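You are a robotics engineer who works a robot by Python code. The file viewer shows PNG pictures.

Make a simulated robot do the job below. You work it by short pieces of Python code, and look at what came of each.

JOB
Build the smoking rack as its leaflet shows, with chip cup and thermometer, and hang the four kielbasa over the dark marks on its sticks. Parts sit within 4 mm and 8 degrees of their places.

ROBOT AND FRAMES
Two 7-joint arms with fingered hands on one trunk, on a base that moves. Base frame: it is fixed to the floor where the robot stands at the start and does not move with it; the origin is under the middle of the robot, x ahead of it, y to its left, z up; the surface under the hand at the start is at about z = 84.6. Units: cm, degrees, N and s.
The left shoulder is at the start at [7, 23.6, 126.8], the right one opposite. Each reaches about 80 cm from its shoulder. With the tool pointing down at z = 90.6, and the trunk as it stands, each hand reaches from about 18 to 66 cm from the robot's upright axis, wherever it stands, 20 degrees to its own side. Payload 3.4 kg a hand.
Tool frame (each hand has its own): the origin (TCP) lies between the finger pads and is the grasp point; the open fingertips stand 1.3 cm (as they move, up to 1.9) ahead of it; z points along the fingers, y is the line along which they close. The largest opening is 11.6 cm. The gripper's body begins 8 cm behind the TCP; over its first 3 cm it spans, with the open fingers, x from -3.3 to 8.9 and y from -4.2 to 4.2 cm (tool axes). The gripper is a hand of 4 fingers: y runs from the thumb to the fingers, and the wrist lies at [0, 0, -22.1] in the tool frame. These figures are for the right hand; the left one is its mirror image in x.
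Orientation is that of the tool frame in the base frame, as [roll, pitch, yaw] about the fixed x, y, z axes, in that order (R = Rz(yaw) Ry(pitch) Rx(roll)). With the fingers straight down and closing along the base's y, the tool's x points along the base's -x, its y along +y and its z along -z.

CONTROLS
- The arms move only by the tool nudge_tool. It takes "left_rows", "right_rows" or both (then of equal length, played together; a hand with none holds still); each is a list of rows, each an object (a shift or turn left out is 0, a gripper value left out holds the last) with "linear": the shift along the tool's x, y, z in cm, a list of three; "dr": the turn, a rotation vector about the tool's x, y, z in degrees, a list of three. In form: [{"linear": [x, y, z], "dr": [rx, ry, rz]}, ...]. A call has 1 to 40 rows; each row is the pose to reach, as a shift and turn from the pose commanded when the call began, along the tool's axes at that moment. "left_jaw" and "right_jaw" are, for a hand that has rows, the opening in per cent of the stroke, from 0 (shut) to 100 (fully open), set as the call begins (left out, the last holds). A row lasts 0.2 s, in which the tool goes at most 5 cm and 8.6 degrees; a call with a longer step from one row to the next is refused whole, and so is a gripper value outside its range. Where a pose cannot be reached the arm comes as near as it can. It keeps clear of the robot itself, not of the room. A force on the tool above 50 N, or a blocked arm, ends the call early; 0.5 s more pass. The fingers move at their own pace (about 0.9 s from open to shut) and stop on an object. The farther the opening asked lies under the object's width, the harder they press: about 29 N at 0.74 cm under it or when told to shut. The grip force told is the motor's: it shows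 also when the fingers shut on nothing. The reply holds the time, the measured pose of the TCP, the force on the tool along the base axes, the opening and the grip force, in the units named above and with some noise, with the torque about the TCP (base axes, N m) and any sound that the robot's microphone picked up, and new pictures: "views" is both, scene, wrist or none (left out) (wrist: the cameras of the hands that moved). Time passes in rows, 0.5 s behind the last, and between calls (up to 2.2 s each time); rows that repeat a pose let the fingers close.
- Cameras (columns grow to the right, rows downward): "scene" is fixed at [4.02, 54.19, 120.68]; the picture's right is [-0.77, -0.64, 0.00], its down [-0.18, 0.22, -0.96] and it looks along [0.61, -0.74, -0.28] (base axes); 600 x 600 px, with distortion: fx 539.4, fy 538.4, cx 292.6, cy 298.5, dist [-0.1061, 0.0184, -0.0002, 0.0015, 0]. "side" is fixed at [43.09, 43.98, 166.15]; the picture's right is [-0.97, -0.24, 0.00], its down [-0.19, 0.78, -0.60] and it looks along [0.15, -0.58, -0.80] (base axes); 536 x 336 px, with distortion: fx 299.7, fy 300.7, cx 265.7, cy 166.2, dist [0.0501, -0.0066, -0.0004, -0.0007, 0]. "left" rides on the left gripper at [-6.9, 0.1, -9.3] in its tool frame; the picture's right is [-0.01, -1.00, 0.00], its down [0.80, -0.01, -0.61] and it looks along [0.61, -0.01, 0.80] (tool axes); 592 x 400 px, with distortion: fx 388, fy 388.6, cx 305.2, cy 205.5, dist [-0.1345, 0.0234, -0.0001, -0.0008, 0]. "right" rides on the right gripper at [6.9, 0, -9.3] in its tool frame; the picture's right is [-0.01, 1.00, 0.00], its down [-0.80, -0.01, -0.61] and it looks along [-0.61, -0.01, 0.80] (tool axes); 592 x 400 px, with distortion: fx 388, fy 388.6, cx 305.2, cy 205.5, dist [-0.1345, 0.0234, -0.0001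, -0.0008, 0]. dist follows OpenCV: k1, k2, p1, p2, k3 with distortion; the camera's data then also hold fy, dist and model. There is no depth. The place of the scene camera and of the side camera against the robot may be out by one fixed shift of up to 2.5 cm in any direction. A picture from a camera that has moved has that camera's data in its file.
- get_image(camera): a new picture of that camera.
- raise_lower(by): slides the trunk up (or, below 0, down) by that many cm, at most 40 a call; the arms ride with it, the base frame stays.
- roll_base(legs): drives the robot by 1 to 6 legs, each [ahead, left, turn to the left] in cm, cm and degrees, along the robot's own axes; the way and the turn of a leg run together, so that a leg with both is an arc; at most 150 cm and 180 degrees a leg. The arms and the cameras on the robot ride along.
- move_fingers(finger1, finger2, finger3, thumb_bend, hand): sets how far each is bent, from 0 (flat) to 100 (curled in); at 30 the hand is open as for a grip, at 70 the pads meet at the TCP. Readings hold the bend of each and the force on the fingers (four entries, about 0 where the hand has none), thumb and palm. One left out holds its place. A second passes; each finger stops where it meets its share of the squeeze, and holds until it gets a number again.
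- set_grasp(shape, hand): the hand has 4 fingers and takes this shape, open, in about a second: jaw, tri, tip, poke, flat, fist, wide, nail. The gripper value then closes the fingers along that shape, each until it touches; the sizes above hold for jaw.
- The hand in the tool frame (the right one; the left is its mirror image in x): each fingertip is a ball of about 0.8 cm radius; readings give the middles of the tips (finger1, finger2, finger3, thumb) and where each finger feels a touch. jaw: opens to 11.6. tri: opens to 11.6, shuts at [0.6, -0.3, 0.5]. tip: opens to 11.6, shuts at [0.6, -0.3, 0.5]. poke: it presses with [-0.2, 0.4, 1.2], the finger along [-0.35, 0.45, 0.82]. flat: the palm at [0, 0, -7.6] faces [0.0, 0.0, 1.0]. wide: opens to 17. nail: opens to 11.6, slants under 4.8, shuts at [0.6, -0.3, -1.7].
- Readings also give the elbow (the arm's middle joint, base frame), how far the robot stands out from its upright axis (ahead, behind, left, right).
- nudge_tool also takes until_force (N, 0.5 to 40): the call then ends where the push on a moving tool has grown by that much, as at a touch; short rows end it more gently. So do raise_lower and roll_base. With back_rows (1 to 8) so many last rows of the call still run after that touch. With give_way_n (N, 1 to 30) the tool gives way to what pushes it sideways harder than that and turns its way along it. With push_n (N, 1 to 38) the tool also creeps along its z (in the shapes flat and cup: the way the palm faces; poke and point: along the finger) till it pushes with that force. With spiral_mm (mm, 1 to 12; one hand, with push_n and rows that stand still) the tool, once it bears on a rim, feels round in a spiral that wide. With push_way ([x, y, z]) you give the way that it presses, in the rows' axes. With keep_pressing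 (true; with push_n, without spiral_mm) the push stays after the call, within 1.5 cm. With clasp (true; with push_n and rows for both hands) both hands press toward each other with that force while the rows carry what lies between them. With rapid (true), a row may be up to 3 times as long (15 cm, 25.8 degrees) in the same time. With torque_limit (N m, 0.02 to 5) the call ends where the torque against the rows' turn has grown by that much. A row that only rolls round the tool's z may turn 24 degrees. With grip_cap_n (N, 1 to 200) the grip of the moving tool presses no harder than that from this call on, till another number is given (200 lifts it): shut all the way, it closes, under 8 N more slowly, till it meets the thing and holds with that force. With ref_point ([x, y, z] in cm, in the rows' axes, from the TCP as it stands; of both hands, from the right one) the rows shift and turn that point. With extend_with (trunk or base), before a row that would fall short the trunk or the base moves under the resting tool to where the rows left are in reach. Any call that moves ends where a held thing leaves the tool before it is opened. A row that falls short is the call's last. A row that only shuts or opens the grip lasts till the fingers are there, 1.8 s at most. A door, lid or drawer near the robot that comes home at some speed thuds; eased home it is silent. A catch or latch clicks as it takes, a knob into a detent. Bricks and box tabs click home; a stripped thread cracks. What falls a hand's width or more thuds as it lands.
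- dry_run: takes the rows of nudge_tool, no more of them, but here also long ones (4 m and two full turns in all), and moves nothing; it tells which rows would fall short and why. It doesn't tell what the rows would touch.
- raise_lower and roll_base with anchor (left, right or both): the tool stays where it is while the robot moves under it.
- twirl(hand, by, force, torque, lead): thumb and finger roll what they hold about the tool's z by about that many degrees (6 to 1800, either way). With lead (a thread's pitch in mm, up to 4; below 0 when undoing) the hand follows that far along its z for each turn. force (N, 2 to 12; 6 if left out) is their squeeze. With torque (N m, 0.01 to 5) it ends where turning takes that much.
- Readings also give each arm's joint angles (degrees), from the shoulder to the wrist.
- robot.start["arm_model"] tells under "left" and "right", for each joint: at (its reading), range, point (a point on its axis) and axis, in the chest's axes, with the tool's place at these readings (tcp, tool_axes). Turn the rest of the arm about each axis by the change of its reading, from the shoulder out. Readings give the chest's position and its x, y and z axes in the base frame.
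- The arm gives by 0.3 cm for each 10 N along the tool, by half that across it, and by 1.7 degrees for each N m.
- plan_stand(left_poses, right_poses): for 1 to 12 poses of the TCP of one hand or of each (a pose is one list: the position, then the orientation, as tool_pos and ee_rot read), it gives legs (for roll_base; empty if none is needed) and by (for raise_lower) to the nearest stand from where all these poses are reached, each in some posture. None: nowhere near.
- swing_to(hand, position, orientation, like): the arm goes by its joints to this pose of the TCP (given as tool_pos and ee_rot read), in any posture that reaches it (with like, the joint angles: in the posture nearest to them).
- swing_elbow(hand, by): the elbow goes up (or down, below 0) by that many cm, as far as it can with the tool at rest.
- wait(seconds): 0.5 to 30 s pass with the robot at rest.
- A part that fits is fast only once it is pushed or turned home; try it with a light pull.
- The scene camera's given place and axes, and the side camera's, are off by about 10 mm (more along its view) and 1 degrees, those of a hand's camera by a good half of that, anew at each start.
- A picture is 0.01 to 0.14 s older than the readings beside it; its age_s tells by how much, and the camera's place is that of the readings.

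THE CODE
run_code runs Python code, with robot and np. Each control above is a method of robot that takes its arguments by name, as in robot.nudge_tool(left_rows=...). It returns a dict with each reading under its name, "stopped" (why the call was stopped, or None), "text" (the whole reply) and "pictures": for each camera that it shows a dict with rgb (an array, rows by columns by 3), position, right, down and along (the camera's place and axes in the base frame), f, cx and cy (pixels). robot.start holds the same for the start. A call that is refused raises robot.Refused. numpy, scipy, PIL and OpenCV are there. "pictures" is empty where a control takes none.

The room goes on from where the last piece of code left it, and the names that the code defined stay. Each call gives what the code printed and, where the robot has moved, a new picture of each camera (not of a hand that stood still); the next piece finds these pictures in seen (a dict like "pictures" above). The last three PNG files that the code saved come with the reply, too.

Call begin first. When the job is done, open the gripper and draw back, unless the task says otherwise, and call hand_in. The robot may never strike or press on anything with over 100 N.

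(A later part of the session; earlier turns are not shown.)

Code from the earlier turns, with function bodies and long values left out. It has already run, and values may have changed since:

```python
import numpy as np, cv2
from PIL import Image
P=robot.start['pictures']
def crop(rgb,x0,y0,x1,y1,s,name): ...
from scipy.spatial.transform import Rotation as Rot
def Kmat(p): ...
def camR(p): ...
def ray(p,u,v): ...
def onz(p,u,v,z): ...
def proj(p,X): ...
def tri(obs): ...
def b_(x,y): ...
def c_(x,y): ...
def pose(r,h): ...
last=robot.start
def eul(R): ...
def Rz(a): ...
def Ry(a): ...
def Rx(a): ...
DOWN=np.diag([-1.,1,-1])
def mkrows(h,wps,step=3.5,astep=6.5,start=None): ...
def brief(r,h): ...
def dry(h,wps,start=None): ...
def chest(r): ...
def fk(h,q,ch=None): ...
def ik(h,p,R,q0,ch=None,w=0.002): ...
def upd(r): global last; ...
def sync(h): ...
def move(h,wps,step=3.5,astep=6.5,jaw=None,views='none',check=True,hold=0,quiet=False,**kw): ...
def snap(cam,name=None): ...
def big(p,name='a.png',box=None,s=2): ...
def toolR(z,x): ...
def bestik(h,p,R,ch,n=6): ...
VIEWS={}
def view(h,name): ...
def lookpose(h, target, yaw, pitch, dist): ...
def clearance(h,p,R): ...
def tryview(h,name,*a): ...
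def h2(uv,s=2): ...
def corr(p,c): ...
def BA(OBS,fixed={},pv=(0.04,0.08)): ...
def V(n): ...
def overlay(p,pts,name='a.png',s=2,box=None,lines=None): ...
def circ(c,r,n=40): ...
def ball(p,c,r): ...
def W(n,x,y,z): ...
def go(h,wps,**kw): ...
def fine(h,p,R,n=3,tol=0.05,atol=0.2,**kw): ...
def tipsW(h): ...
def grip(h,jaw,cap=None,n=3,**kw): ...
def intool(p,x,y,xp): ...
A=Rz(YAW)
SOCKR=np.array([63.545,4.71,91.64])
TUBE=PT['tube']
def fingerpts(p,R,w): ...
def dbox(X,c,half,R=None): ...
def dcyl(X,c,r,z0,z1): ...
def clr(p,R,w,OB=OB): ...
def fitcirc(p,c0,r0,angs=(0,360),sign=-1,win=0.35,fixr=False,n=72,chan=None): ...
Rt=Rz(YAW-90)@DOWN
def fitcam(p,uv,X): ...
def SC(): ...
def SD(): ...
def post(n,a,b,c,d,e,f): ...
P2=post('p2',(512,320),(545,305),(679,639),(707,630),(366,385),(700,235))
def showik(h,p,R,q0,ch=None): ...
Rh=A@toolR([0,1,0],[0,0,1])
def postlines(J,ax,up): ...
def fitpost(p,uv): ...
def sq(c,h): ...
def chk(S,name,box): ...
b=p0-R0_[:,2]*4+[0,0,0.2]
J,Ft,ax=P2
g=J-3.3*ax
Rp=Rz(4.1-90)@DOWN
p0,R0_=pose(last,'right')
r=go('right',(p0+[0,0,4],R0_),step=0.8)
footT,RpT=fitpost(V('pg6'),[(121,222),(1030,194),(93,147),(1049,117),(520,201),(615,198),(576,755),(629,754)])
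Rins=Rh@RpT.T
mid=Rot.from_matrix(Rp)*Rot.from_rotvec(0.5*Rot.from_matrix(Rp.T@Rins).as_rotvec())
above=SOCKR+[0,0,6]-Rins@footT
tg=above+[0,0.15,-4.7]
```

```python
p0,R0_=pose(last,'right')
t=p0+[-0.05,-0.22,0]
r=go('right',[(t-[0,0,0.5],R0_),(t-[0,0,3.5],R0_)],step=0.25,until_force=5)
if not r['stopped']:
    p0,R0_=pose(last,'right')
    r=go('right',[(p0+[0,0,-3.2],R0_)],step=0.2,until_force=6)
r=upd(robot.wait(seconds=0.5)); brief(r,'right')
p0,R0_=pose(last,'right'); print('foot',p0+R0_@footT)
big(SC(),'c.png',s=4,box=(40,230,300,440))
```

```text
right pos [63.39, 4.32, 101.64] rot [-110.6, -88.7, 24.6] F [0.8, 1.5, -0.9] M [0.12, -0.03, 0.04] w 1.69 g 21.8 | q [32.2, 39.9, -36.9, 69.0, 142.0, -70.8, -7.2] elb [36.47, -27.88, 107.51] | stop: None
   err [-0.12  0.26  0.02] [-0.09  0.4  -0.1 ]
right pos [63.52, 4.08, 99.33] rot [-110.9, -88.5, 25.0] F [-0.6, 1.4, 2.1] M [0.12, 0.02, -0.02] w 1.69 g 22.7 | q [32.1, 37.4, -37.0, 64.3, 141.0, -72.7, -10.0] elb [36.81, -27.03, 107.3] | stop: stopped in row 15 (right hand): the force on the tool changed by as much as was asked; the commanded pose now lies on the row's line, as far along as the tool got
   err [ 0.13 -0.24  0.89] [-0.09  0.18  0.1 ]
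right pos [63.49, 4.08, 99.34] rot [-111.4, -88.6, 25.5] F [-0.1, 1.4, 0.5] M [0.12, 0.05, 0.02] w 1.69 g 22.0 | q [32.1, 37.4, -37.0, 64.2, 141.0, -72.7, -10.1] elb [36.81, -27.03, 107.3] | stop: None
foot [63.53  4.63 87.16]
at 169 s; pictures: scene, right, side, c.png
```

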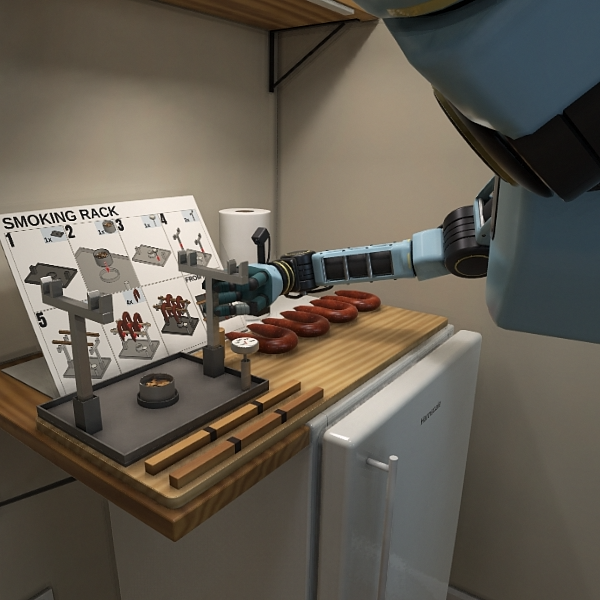

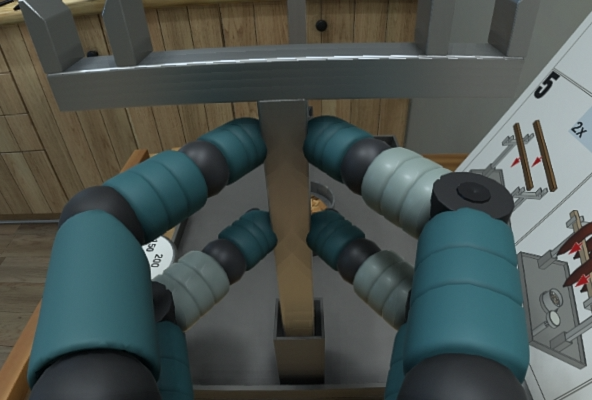

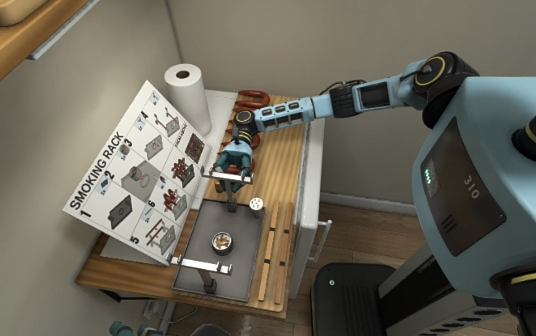

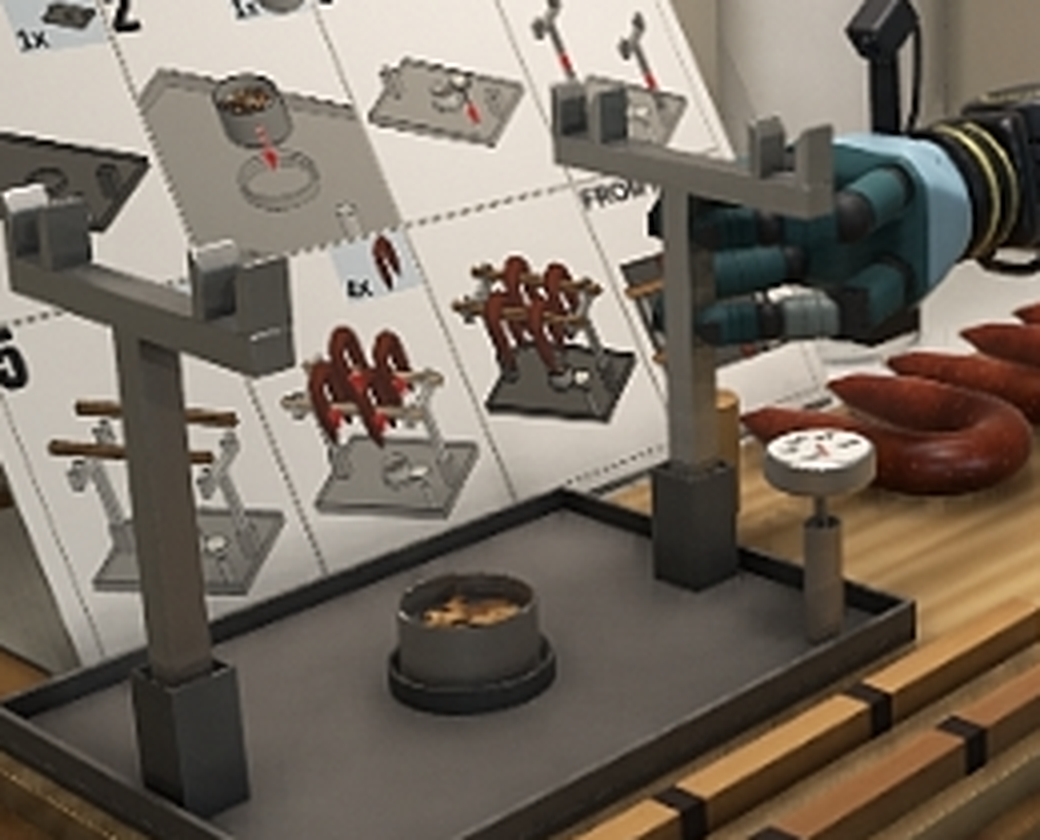

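```python
grip('right',35,n=3)
p0,R0_=pose(last,'right')
b=p0-R0_[:,2]*4+[0,0,0.2]
go('right',[(b,R0_),(b-R0_[:,2]*3+[0,0,12],R0_)],step=1.5)
ps=lookpose('right',[60,9,100],-110,30,27); print(ps[0])
go('right',[([61,-2,115],ps[1]),ps],jaw=100,hold=2); view('right','f1')
tryview('right','f2',[59,21,100],-110,30,27)
big(V('f1'),'a.png');big(V('f2'),'b.png')
```

```text
right pos [63.5, 4.03, 99.33] rot [-116.9, -88.6, 30.9] F [1.4, 0.0, -0.1] M [0.0, 0.0, -0.01] w 4.12 g 0.0 | q [32.1, 37.5, -37.0, 64.3, 140.9, -72.7, -10.0] elb [36.81, -27.03, 107.3] | stop: None
   fingers [0.0, 0.0, 0.0, 0.0, 0.0, 0.0] tips [[1.93, 2.78, 0.42], [-1.82, 2.85, 0.34], [-1.91, -2.8, 0.48], [1.86, -2.81, 0.41]]
right pos [63.99, -2.82, 111.61] rot [-117.6, -88.5, 31.7] F [0.0, 0.3, -0.3] M [0.01, 0.02, 0.0] w 4.13 g 0.1 | q [32.0, 50.2, -25.3, 78.2, 143.0, -76.0, 6.4] elb [35.6, -32.01, 110.97] | stop: None
   err [0.   0.13 0.  ] [-0.07  0.08  0.1 ]
[ 60.72  10.97 115.29]
right pos [60.47, 10.65, 115.49] rot [-179.7, -30.3, 69.6] F [0.8, -0.3, 0.7] M [-0.01, 0.03, 0.0] w 11.59 g 0.2 | q [74.7, 37.6, -55.0, 102.9, 82.1, -86.8, 91.7] elb [45.07, -25.07, 121.26] | stop: None
   err [-0.25 -0.32  0.2 ] [ 0.37  0.14 -0.25]
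f2 [ 59.72  22.97 115.29] (np.float64(24.0), 'leaflet')
right pos [59.82, 23.27, 115.24] rot [-179.7, -30.3, 69.6] F [0.3, -0.2, 0.5] M [0.0, -0.01, -0.03] w 11.59 g 0.0 | q [79.9, 15.5, -61.2, 86.9, 73.7, -84.8, 97.5] elb [47.25, -14.24, 122.18] | stop: None
   err [ 0.1   0.3  -0.05] [ 0.37  0.14 -0.25]
at 179 s; pictures: scene, right, side, a.png, b.png
```

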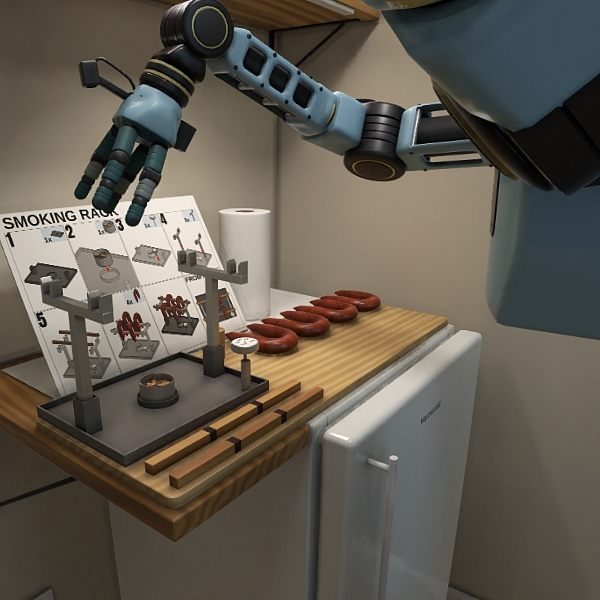

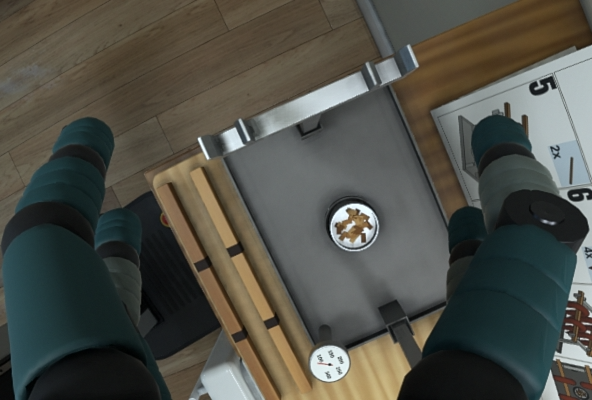

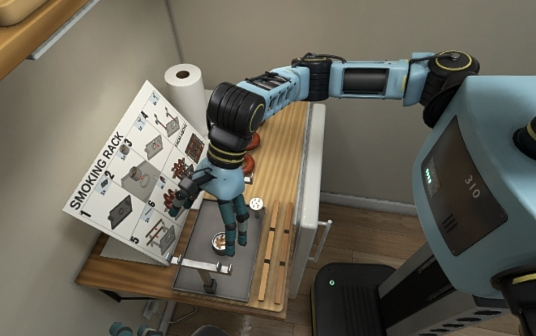

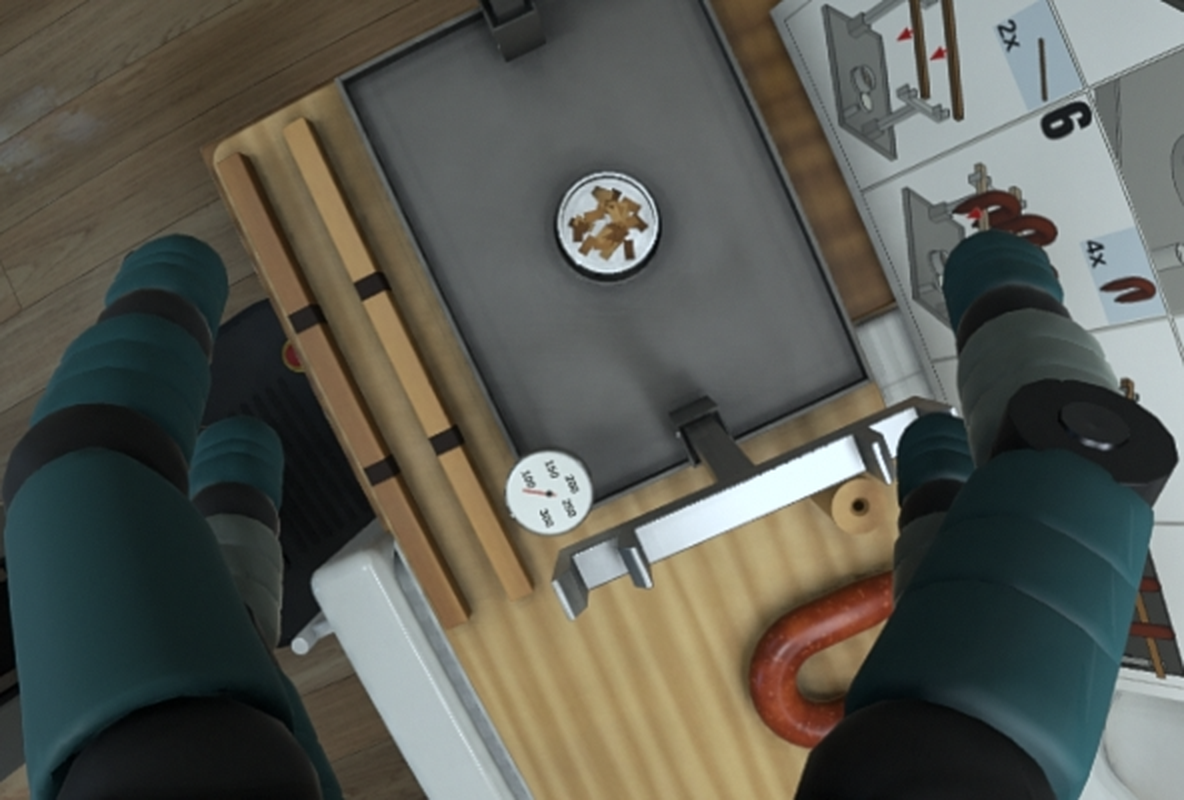

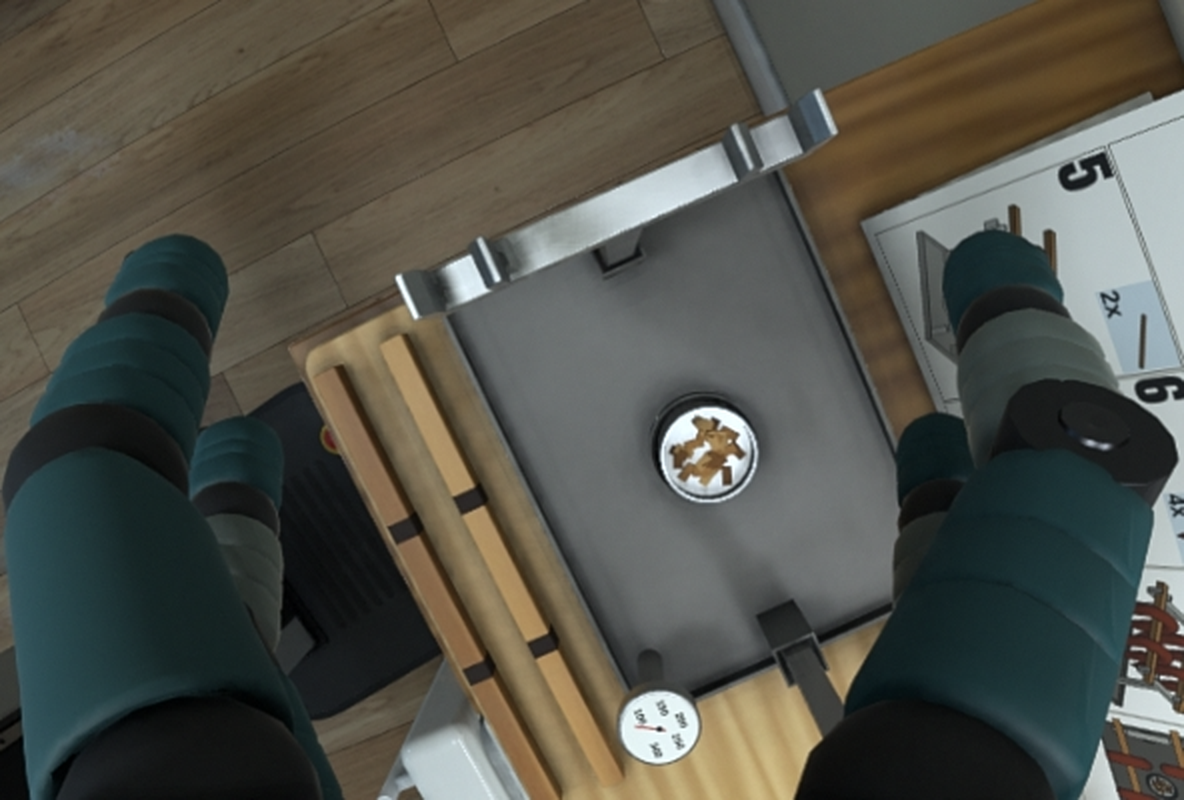

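```python
O=np.array([62.70,15.91,0])
def RW(a,b,z): return O+A@np.array([a,b,z])
def WR(X): return A.T@(np.array(X)-O)
def rect(p,z,a0,a1,b0,b1,s=30,grid=True,gain=1.0):
    # top-down map: up=+a (away), left=+b
    H=int((a1-a0)*s);Wd=int((b1-b0)*s)
    aa=a1-(np.arange(H)+0.5)/s; bb=b1-(np.arange(Wd)+0.5)/s
    Bm,Am=np.meshgrid(bb,aa); X=O+np.stack([Am,Bm,np.full_like(Am,z)],-1).reshape(-1,3)@A.T
    Xc=(X-p['position'])@camR(p); x=Xc[:,0]/Xc[:,2];y=Xc[:,1]/Xc[:,2];r2=x*x+y*y;k1,k2,p1,p2,_=p['dist'];d=1+k1*r2+k2*r2*r2
    u=p['f']*(x*d+2*p1*x*y+p2*(r2+2*x*x))+p['cx'];v=p['fy']*(y*d+p1*(r2+2*y*y)+2*p2*x*y)+p['cy']
    u[Xc[:,2]<=0]=-9
    im=cv2.remap(p['rgb'],u.reshape(H,Wd).astype(np.float32),v.reshape(H,Wd).astype(np.float32),cv2.INTER_CUBIC)
    im=np.clip(im*gain,0,255).astype(np.uint8)
    if grid:
        for a in range(int(np.ceil(a0)),int(a1)+1):
            for b in range(int(np.ceil(b0)),int(b1)+1):
                c=(int((b1-b)*s),int((a1-a)*s)); cv2.circle(im,c,2 if(a%5==0 and b%5==0) else 1,(0,255,255),-1)
                if a%5==0 and b%5==0: cv2.putText(im,f'{a},{b}',(c[0]+3,c[1]-3),0,0.4,(255,255,0),1)
    return im
def save(name,*ims,ax=0): Image.fromarray(np.concatenate(ims,ax)).save(name)
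save('a.png',rect(V('f1'),87.75,-19,-9,-18,18),rect(V('f2'),87.75,-19,-9,-18,18),rect(V('c5'),87.75,-19,-9,-18,18))
save('b.png',rect(V('f2'),103.75,-8,8,8,15,50),rect(V('f1'),103.75,-8,8,-15,-8,50),ax=1)
```

```text
at 179 s; pictures: a.png, b.png
```

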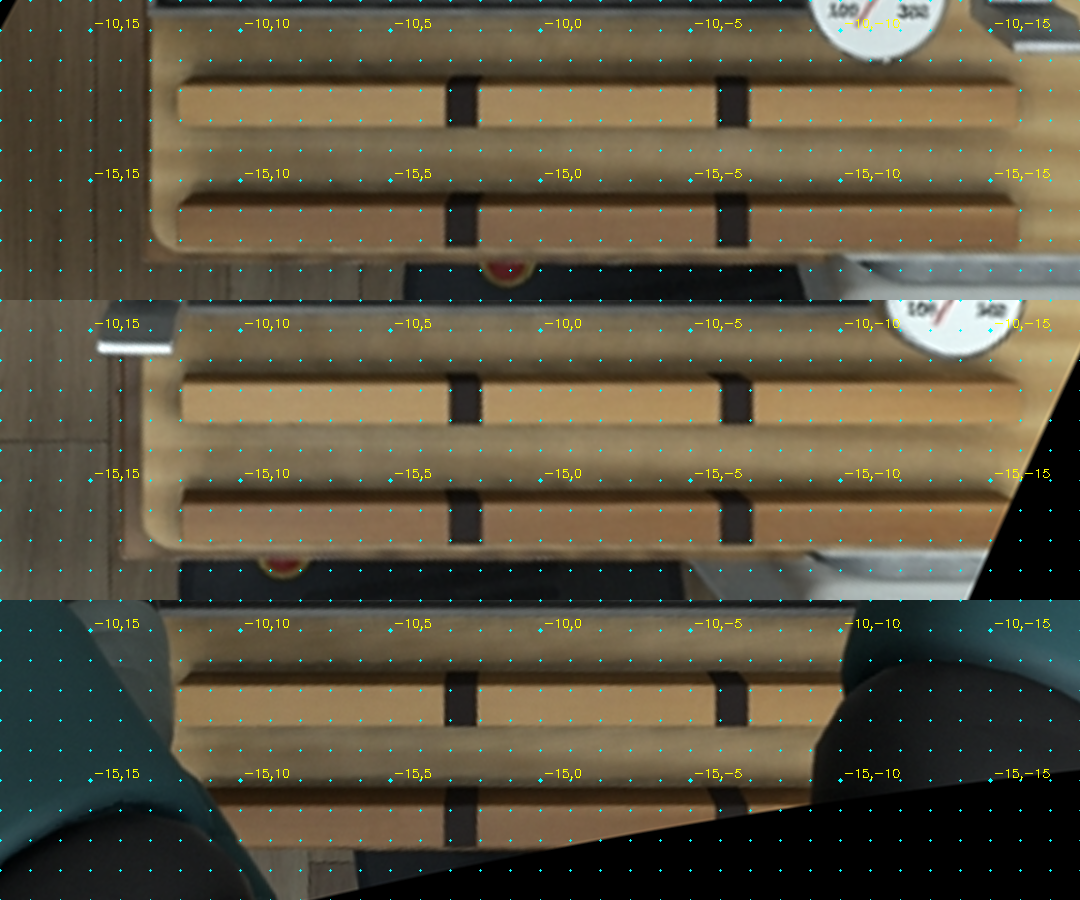

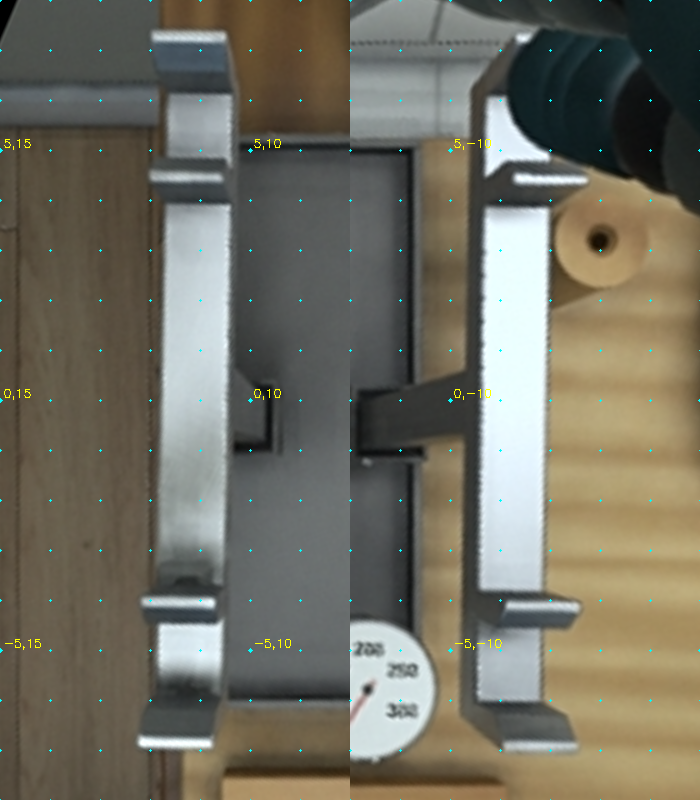

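```python
g=RW(-16.52,-1.92-3,0); print(g)
go('right',[([50,14,113],Rz(-95)@Ry(10)@DOWN),([g[0],g[1],104],Rt)],jaw=22)
go('right',([g[0],g[1],91],Rt),step=2.5); fine('right',np.array([g[0],g[1],91]),Rt,n=1)
def sticklines(a,b,z): return [np.array([RW(a+i*.68,b+j*14,z) for i,j in[(1,1),(1,-1),(-1,-1),(-1,1),(1,1)]])]+[np.array([RW(a+i*.68,b+m+j*.5,z) for i,j in[(1,1),(1,-1),(-1,-1),(-1,1),(1,1)]]) for m in(-4.5,4.5)]
view('right','s1'); save('a.png',rect(V('s1'),87.9,-20,-9,-19,3,50))
```

```text
[46.6   9.77  0.  ]
right pos [46.77, 9.17, 104.22] rot [179.7, 0.2, 94.4] F [-0.3, -0.1, 0.0] M [0.02, 0.03, 0.01] w 2.5 g 0.1 | q [78.2, 30.0, -76.0, 115.5, 83.6, -101.6, 90.8] elb [45.98, -20.87, 120.84] | stop: None
   err [ 0.17 -0.6   0.22] [-0.18 -0.31  0.1 ]
right pos [46.42, 9.81, 91.05] rot [-179.8, 0.1, 94.4] F [0.3, -0.2, 0.4] M [0.01, 0.02, 0.02] w 2.5 g 0.0 | q [65.8, 29.1, -87.6, 109.5, 67.0, -88.1, 87.7] elb [44.75, -20.75, 115.58] | stop: None
   err [-0.18  0.04  0.05] [-0.11  0.19  0.1 ]
fine [46.73  9.91 90.92] err [ 0.13  0.14 -0.08] [ 0.32 -0.28  0.1 ] F [0.0, 0.5, -0.5]
at 184 s; pictures: scene, right, side, a.png
```

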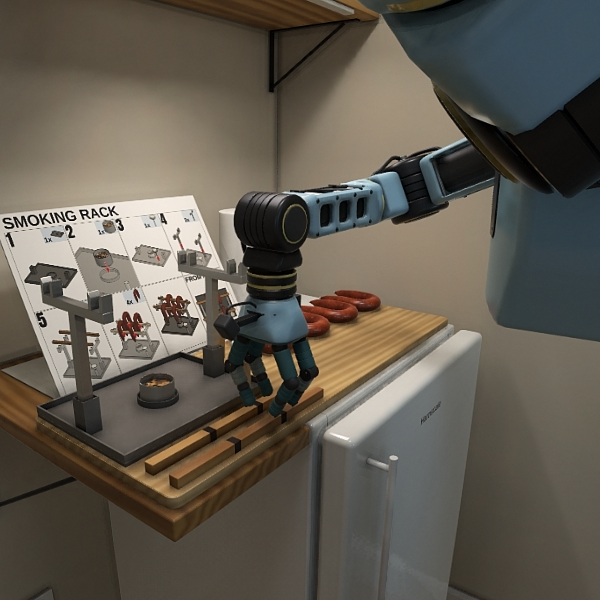

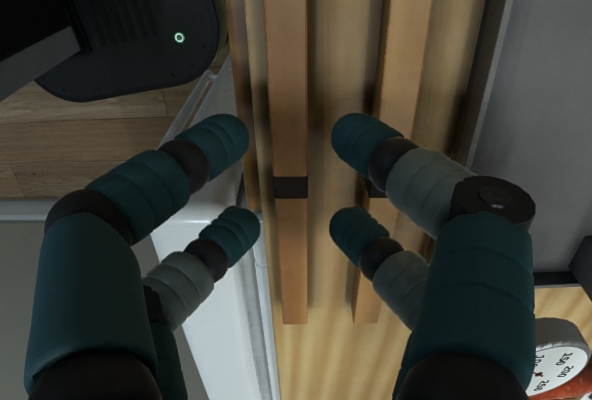

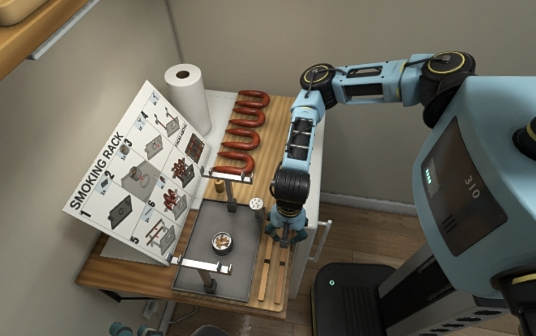

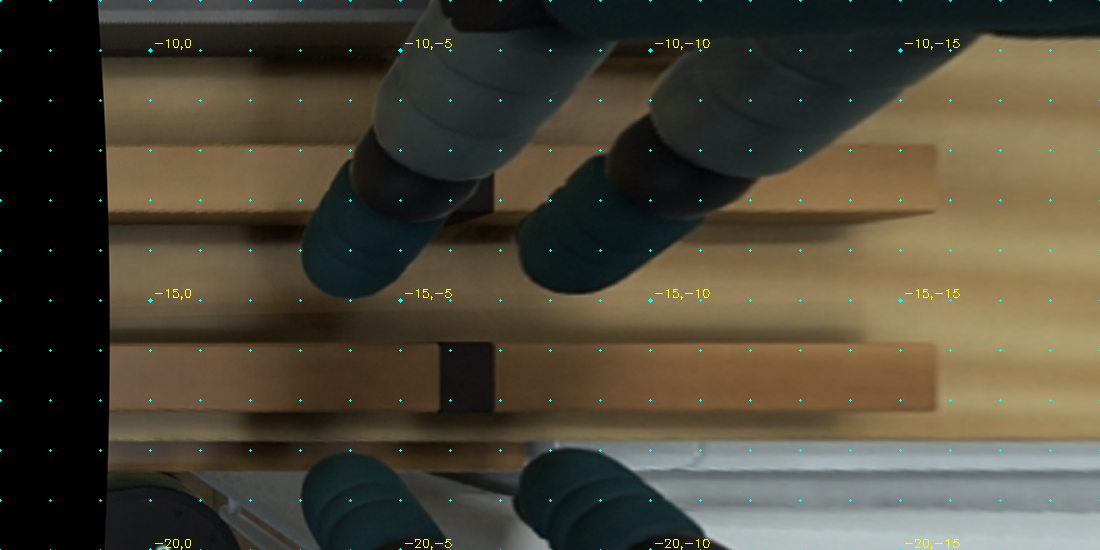

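```python
def pickstick(a,b,jaw=18):
    tg=RW(a,b,87.4)
    go('right',(tg+[0,0,2.2],Rt),step=0.7,jaw=jaw,until_force=4); fine('right',tg+[0,0,2.2],Rt,n=1,tol=0.12,atol=0.5)
    r=go('right',(tg,Rt),step=0.15,until_force=3.5)
    assert r['stopped'] and r['right_tool_pos'][2]<88.3
    print(WR(r['right_tool_pos']))
    grip('right',0,cap=16,n=5)
    p0,R0_=pose(last,'right')
    r=go('right',(p0+[0,0,5],R0_),step=0.8); print(r['right_finger forces'],r['right_fingertips'])
pickstick(-16.54,-4.92)
view('right','s2'); big(V('s2'))
```

```text
right pos [46.51, 9.7, 89.35] rot [-179.7, 0.1, 94.4] F [-1.1, 0.4, -0.2] M [0.0, 0.03, -0.02] w 2.04 g 0.1 | q [64.5, 28.9, -88.5, 107.9, 65.5, -86.6, 86.8] elb [44.2, -20.61, 114.56] | stop: None
   err [-0.07 -0.06 -0.25] [-0.12  0.29  0.1 ]
fine [46.6   9.85 89.67] err [0.02 0.09 0.07] [ 0.1   0.01 -0.5 ] F [-0.2, 0.3, 0.2]
right pos [46.59, 9.76, 88.08] rot [179.9, -0.1, 94.4] F [0.2, -1.4, 2.0] M [0.01, -0.06, 0.0] w 2.04 g 0.1 | q [64.5, 28.7, -90.6, 106.9, 64.6, -84.2, 87.0] elb [44.49, -20.67, 114.46] | stop: stopped in row 15 (right hand): the force on the tool changed by as much as was asked; the commanded pose now lies on the row's line, as far along as the tool got
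   err [ 0.01 -0.    0.68] [ 0.11 -0.09  0.1 ]
[-16.53  -4.92  88.08]
right pos [46.67, 9.79, 87.91] rot [-179.9, -0.1, 94.3] F [-0.2, 0.3, 0.8] M [-0.02, -0.02, -0.02] w 1.15 g 15.6 | q [64.5, 28.8, -90.6, 106.9, 64.6, -84.2, 86.9] elb [44.49, -20.67, 114.46] | stop: None
   fingers [14.9, 14.3, 14.6, 0.1, 14.0, 0.0] tips [[1.92, 1.27, 0.43], [-1.88, 1.21, 0.42], [-1.95, -1.21, 0.48], [1.9, -1.13, 0.39]]
right pos [46.4, 9.71, 93.06] rot [-179.9, -0.1, 94.3] F [0.6, -0.3, -0.1] M [-0.02, -0.02, -0.01] w 1.15 g 16.1 | q [68.1, 29.7, -86.3, 111.4, 69.6, -90.0, 88.5] elb [45.03, -20.81, 116.09] | stop: None
   err [-0.27 -0.08  0.15] [0. 0. 0.]
[14.2, 14.1, 14.4, 0.1, 14.0, 0.1] [[1.92, 1.27, 0.43], [-1.88, 1.21, 0.42], [-1.95, -1.21, 0.48], [1.9, -1.13, 0.39]]
at 193 s; pictures: scene, right, side, a.png
```

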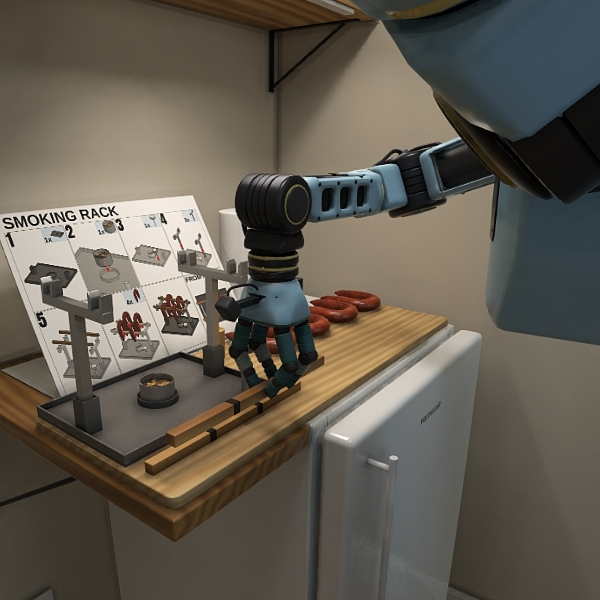

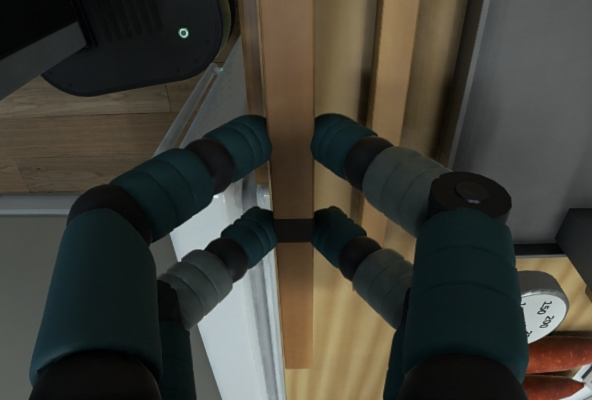

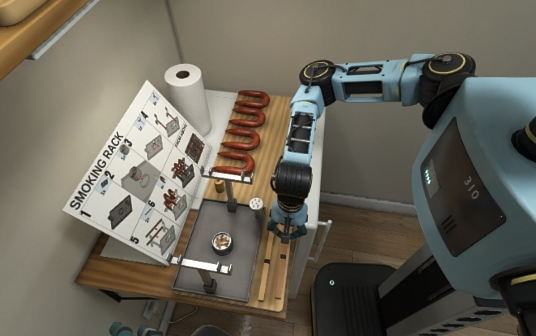

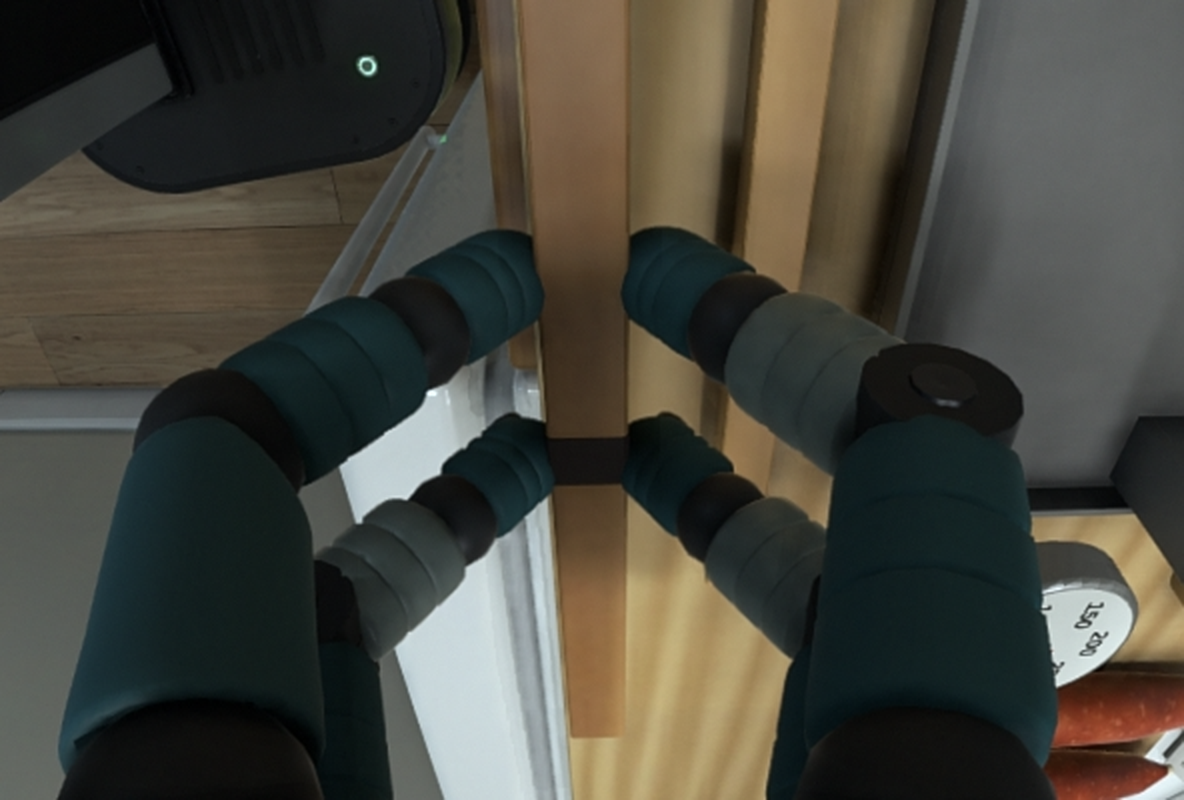

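```python
def intoolz(p,x,y,zp):
    o,d=ray(p,*h2((x,y))); o=p['tR'].T@(o-p['tp']); d=p['tR'].T@d; return o+d*(zp-o[2])/d[2]
p=V('s2')
for zp in(0,0.15,0.3):
    m=(intoolz(p,588,437,zp)+intoolz(p,590,485,zp))/2; e=intoolz(p,597,737,zp); n=intoolz(p,574,2,zp); print(zp,m,e,n,m[0]-e[0],intoolz(p,521,2,zp)[1]-intoolz(p,628,2,zp)[1])
tg=RW(5.28,-3.0,107.6)
p0,R0_=pose(last,'right')
go('right',[([p0[0]+1,p0[1],104],Rt),([p0[0]+5,p0[1],110.5],Rt),(tg+[0,0,2.5],Rt)],step=2.5)
go('right',(tg,Rt),step=1); fine('right',tg,Rt,n=1)
view('right','s3'); big(V('s3'),'a.png',(200,250,400,400),5)
big(SC(),'c.png',s=4,box=(20,200,280,340))
```

```text
0 [-1.31  0.33  0.  ] [-10.58   0.34   0.  ] [5.98 0.29 0.  ] 9.271648637273131 -1.280306483370338
0.15 [-1.44  0.33  0.15] [-10.85   0.33   0.15] [5.95 0.29 0.15] 9.410041948328239 -1.2994169846771528
0.3 [-1.57  0.32  0.3 ] [-11.12   0.33   0.3 ] [5.93 0.28 0.3 ] 9.548435259383341 -1.3185274859839677
right pos [68.25, 13.73, 110.08] rot [179.7, 0.3, 94.5] F [0.4, 0.7, -1.2] M [-0.03, -0.01, 0.01] w 1.14 g 16.1 | q [94.0, 2.4, -80.3, 40.8, 84.6, -99.2, 45.6] elb [46.28, -7.72, 127.81] | stop: None
   err [ 0.06  0.42 -0.02] [-0.28 -0.32  0.2 ]
right pos [68.17, 12.94, 107.77] rot [-179.9, -0.1, 94.4] F [-0.2, 0.0, -0.5] M [0.02, 0.0, 0.01] w 1.14 g 16.1 | q [92.6, 5.4, -83.6, 45.1, 87.1, -96.3, 47.0] elb [46.68, -9.14, 126.85] | stop: None
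   err [-0.02 -0.37  0.17] [0.09 0.11 0.1 ]
fine [ 68.21  13.33 107.57] err [ 0.02  0.02 -0.03] [-0.01  0.1   0.1 ] F [0.5, 0.0, -0.1]
at 200 s; pictures: scene, right, side, a.png, c.png
```

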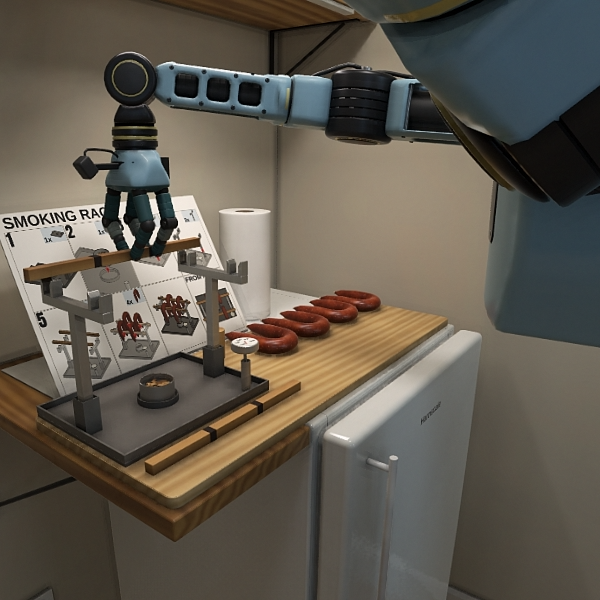

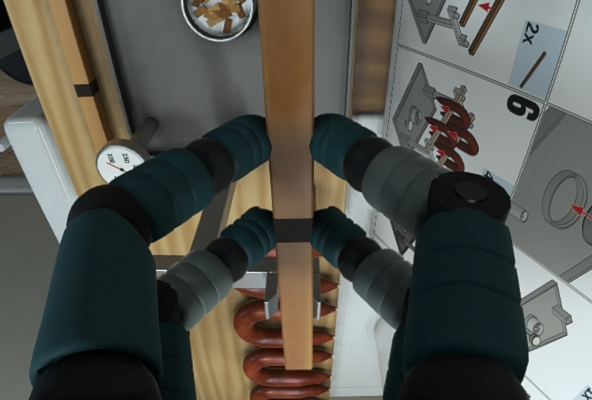

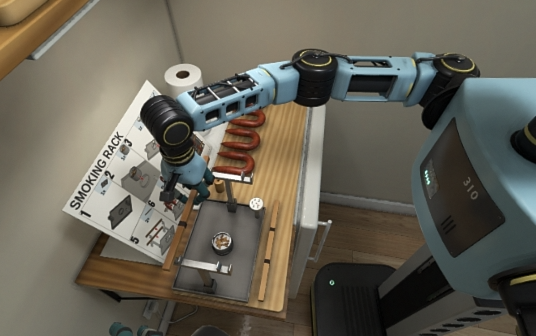

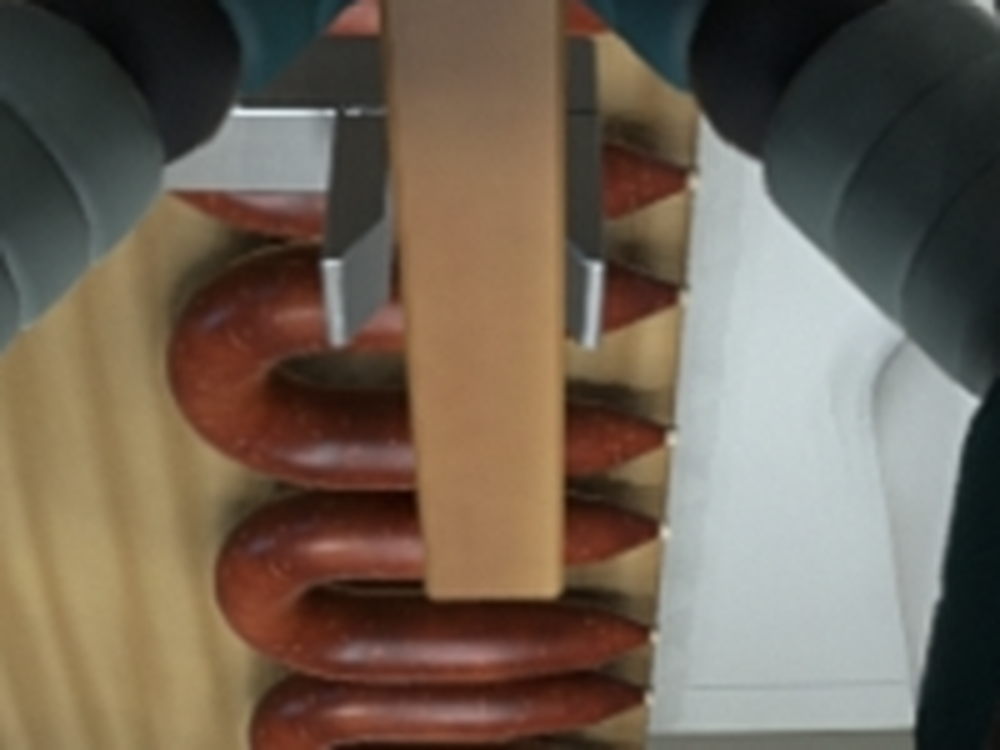

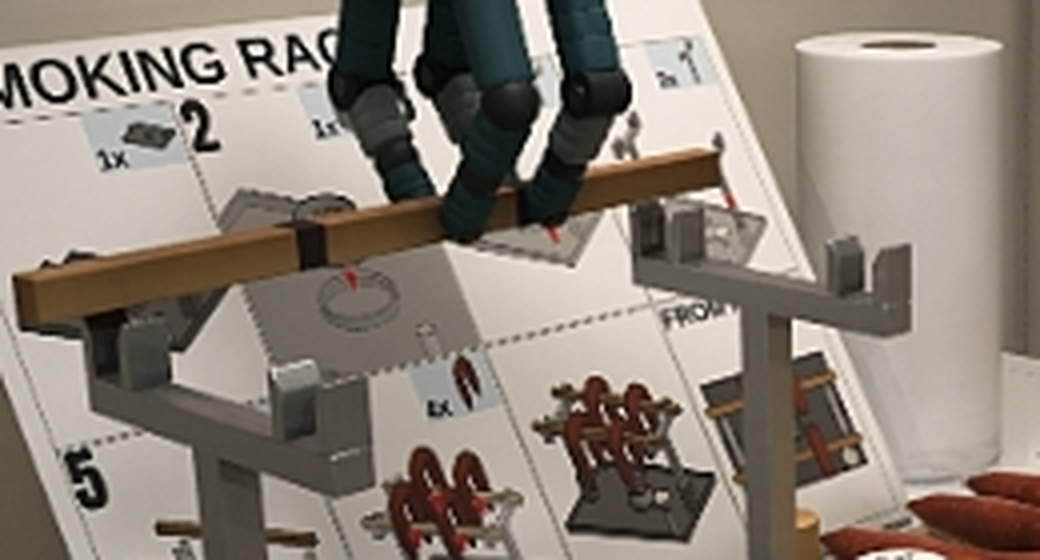

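```python
def cpx(x,y,box,s): return (box[0]+(x+0.5)/s-0.5,box[1]+(y+0.5)/s-0.5)
p=V('s3'); bx=(200,250,400,400)
for z in(105.6,105.8):
    F=[onz(p,*cpx(*u,bx,5),z) for u in[(331,260),(338,346),(594,260),(590,346)]]; Fm=np.mean(F,0); print(z,WR(Fm),'tool',p['tR'].T@(Fm-p['tp']),np.linalg.norm(F[0]-F[2]))
E=p['tp']+p['tR']@np.array([-10.98,0.33,0.22]); print('end',WR(E),'left end',WR(p['tp']+p['tR']@np.array([17.02,0.27,0.22])))
print('dial hub',WR(onz(p,122,165,94.45)),'tube',WR(TUBE))
sc=SC(); L=[np.array([p['tp']+p['tR']@np.array([x,y,z]) for x,y,z in[(17.02,-.5,.22),(17.02,.8,.22),(17.02,.8,1.52),(17.02,-.5,1.52),(17.02,-.5,.22),(-10.98,-.5,.22),(-10.98,-.5,1.52),(17.02,-.5,1.52)]])]
L+=[np.array([RW(a,b+.63,z) for a,z in[(6.55,102.5),(6.55,105.75),(6.1,105.1),(6.1,103.75),(4.4,103.75),(4.4,105.1),(3.9,105.75),(3.9,103.75),(-3.9,103.75),(-3.9,105.75),(-4.4,105.1),(-4.4,103.75),(-6.1,103.75),(-6.1,105.1),(-6.55,105.75),(-6.55,102.5),(6.55,102.5)]]) for b in(11.2,-11.2)]
overlay(sc,[],'c.png',s=5,box=(15,220,255,335),lines=L)
```

```text
105.6 [  5.1  -11.82 105.6 ] tool [-8.84 -0.21  1.97] 2.633878836047739
105.8 [  5.11 -11.55 105.8 ] tool [-8.57 -0.2   1.77] 2.5908026469109133
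end [  5.65 -13.97 107.35] left end [  5.54  14.03 107.35]
dial hub [-7.5  -9.92 94.45] tube [ -7.59 -10.02  91.63]
at 200 s; pictures: c.png
```

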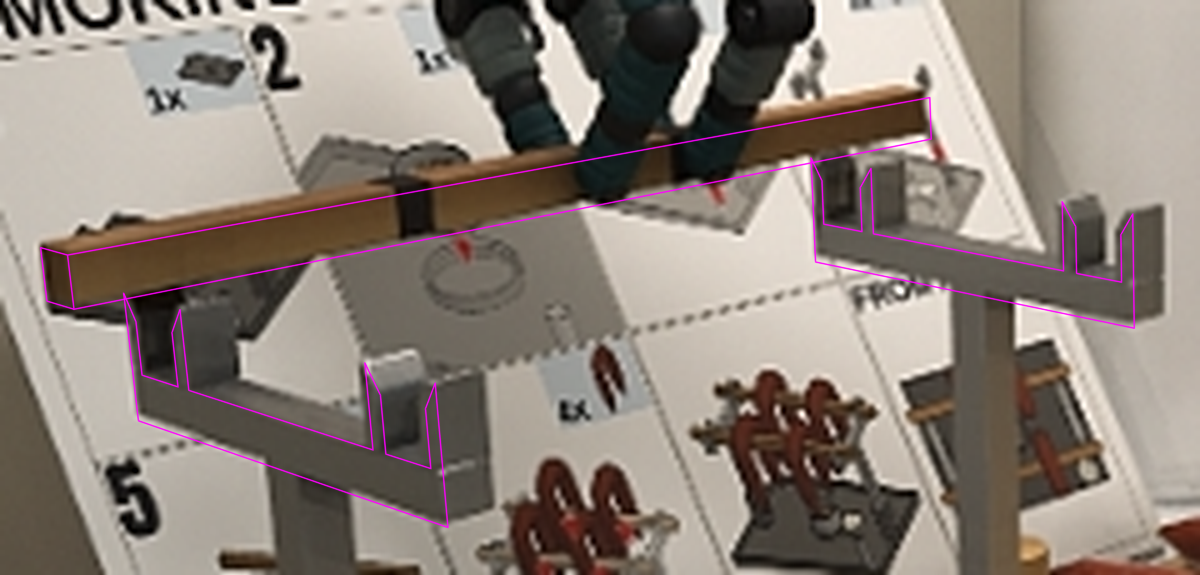

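```python
MOUNT={}
for h in('left','right'):
    tp_,tR_=pose(robot.start,h); q=P[h]; MOUNT[h]=(tR_.T@(q['position']-tp_),tR_.T@camR(q)); print(MOUNT[h][0])
def fixview(p):
    c,Rm=MOUNT[p['hand']]; tR=camR(p)@Rm.T; tp=p['position']-tR@c; d=tp-p['tp']; p['tp'],p['tR']=tp,tR; return d
for k in('c1','c4','cup7','th4','pg4','pg6','s2','s3'): print(k,fixview(VIEWS[k]))
def settle(t=0.5): return upd(robot.wait(seconds=t))
def view(h,name):
    settle(); p=robot.get_image(camera=h)['pictures'][h]; p['tp'],p['tR']=pose(last,h); p['hand']=h; fixview(p); VIEWS[name]=p; return p
def fine(h,p,R,n=2,tol=0.06,atol=0.3,**kw):
    for i in range(n+1):
        settle(); mp,mR=pose(last,h); e=np.linalg.norm(mp-p); a=np.degrees(Rot.from_matrix(mR@R.T).magnitude())
        if (e<tol and a<atol) or i==n: break
        go(h,(p,R),quiet=True,check=False,**kw)
    print('fine',mp,'err',mp-p,np.degrees(Rot.from_matrix(mR@R.T).as_rotvec()),'F',last[h+'_force'])
view('right','s4'); p=V('s4'); zp=0.22
m=(intoolz(p,588,437,zp)+intoolz(p,590,485,zp))/2; e=intoolz(p,597,737,zp); n=intoolz(p,574,2,zp); print(m,e,n)
print('end',WR(p['tp']+p['tR']@e),'left end',WR(p['tp']+p['tR']@(e+(n-e)/np.linalg.norm(n-e)*28)),WR(p['tp']))
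```

```text
[-6.68 -0.01 -9.2 ]
[ 6.75  0.05 -9.47]
c1 [-0.08  0.01 -0.21]
c4 [ 0.26  0.04 -0.15]
cup7 [ 0.21  0.14 -0.1 ]
th4 [ 0.19  0.11 -0.18]
pg4 [ 0.18  0.27 -0.23]
pg6 [ 0.19  0.18 -0.06]
s2 [ 0.28  0.28 -0.26]
s3 [ 0.05  0.16 -0.03]
[-1.98  0.02  0.22] [-11.68   0.     0.22] [ 5.65 -0.01  0.22]
end [  5.4  -14.52 107.36] left end [  5.32  13.48 107.28] [  5.37  -2.84 107.55]
at 200 s; pictures: scene, side
```

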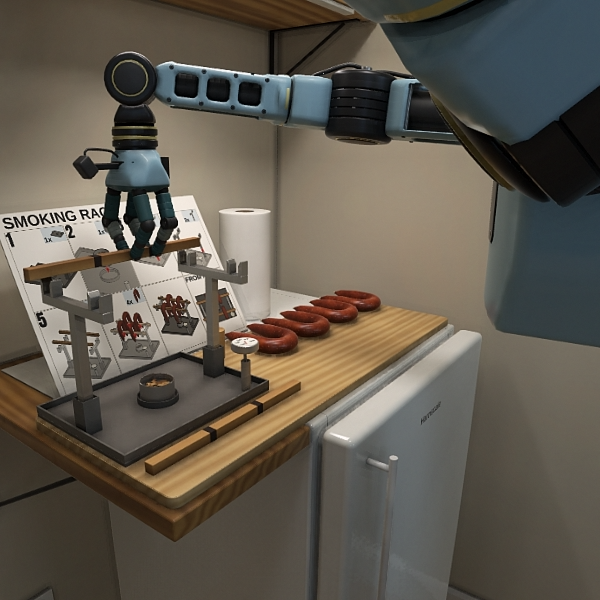

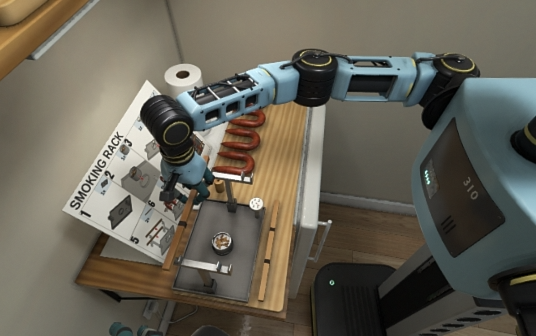

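```python
ks=[k for k in VIEWS if k not in('c1','c4','cup7','th4','pg4','pg6','s2','s3','s4')]
cs=np.array([VIEWS[k]['tR'].T@(VIEWS[k]['position']-VIEWS[k]['tp']) for k in ks]); Rs=Rot.from_matrix([VIEWS[k]['tR'].T@camR(VIEWS[k]) for k in ks])
Rm=Rs.mean(); print(len(ks),cs.mean(0),cs.std(0),np.degrees((Rm.inv()*Rs).as_rotvec()).std(0)); print(Rm.as_matrix().T.round(4))
MOUNT['right']=(np.array([6.9,0.02,-9.3]),Rm.as_matrix())
Ml=np.diag([-1,1,1.])
for k in VIEWS: fixview(VIEWS[k])
p=V('s4')
for zp in(-0.1,0.05,0.2):
    m=(intoolz(p,588,437,zp)+intoolz(p,590,485,zp))/2; e=intoolz(p,597,737,zp); n=intoolz(p,574,2,zp); print(m,e,n,m[0]-e[0],intoolz(p,521,2,zp)[1]-intoolz(p,628,2,zp)[1])
print(WR(p['tp']),WR(last['right_tool_pos']))
for k in('s1','f1','f2','c5'): print(k,WR(V(k)['tp']))
```

```text
31 [ 6.97  0.16 -9.28] [0.1  0.08 0.09] [0.11 0.08 0.08]
[[-0.01  1.    0.  ]
 [-0.79 -0.01 -0.61]
 [-0.61 -0.01  0.79]]
[-1.43 -0.   -0.1 ] [-10.72  -0.02  -0.1 ] [ 5.86 -0.03 -0.1 ] 9.290444279737974 -1.2794985154039793
[-1.56 -0.01  0.05] [-10.99  -0.02   0.05] [ 5.83 -0.04  0.05] 9.429254675840209 -1.2986157600036592
[-1.69 -0.01  0.2 ] [-11.26  -0.03   0.2 ] [ 5.81 -0.04  0.2 ] 9.568065071942447 -1.317733004603339
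[  5.41  -2.97 107.71] [  5.31  -3.   107.59]
s1 [-16.32  -4.6   90.85]
f1 [ -2.35  -4.92 115.58]
f2 [ -2.13   7.41 115.33]
c5 [ -1.59   1.47 104.22]
at 200 s; pictures: none, as the robot has not moved
```

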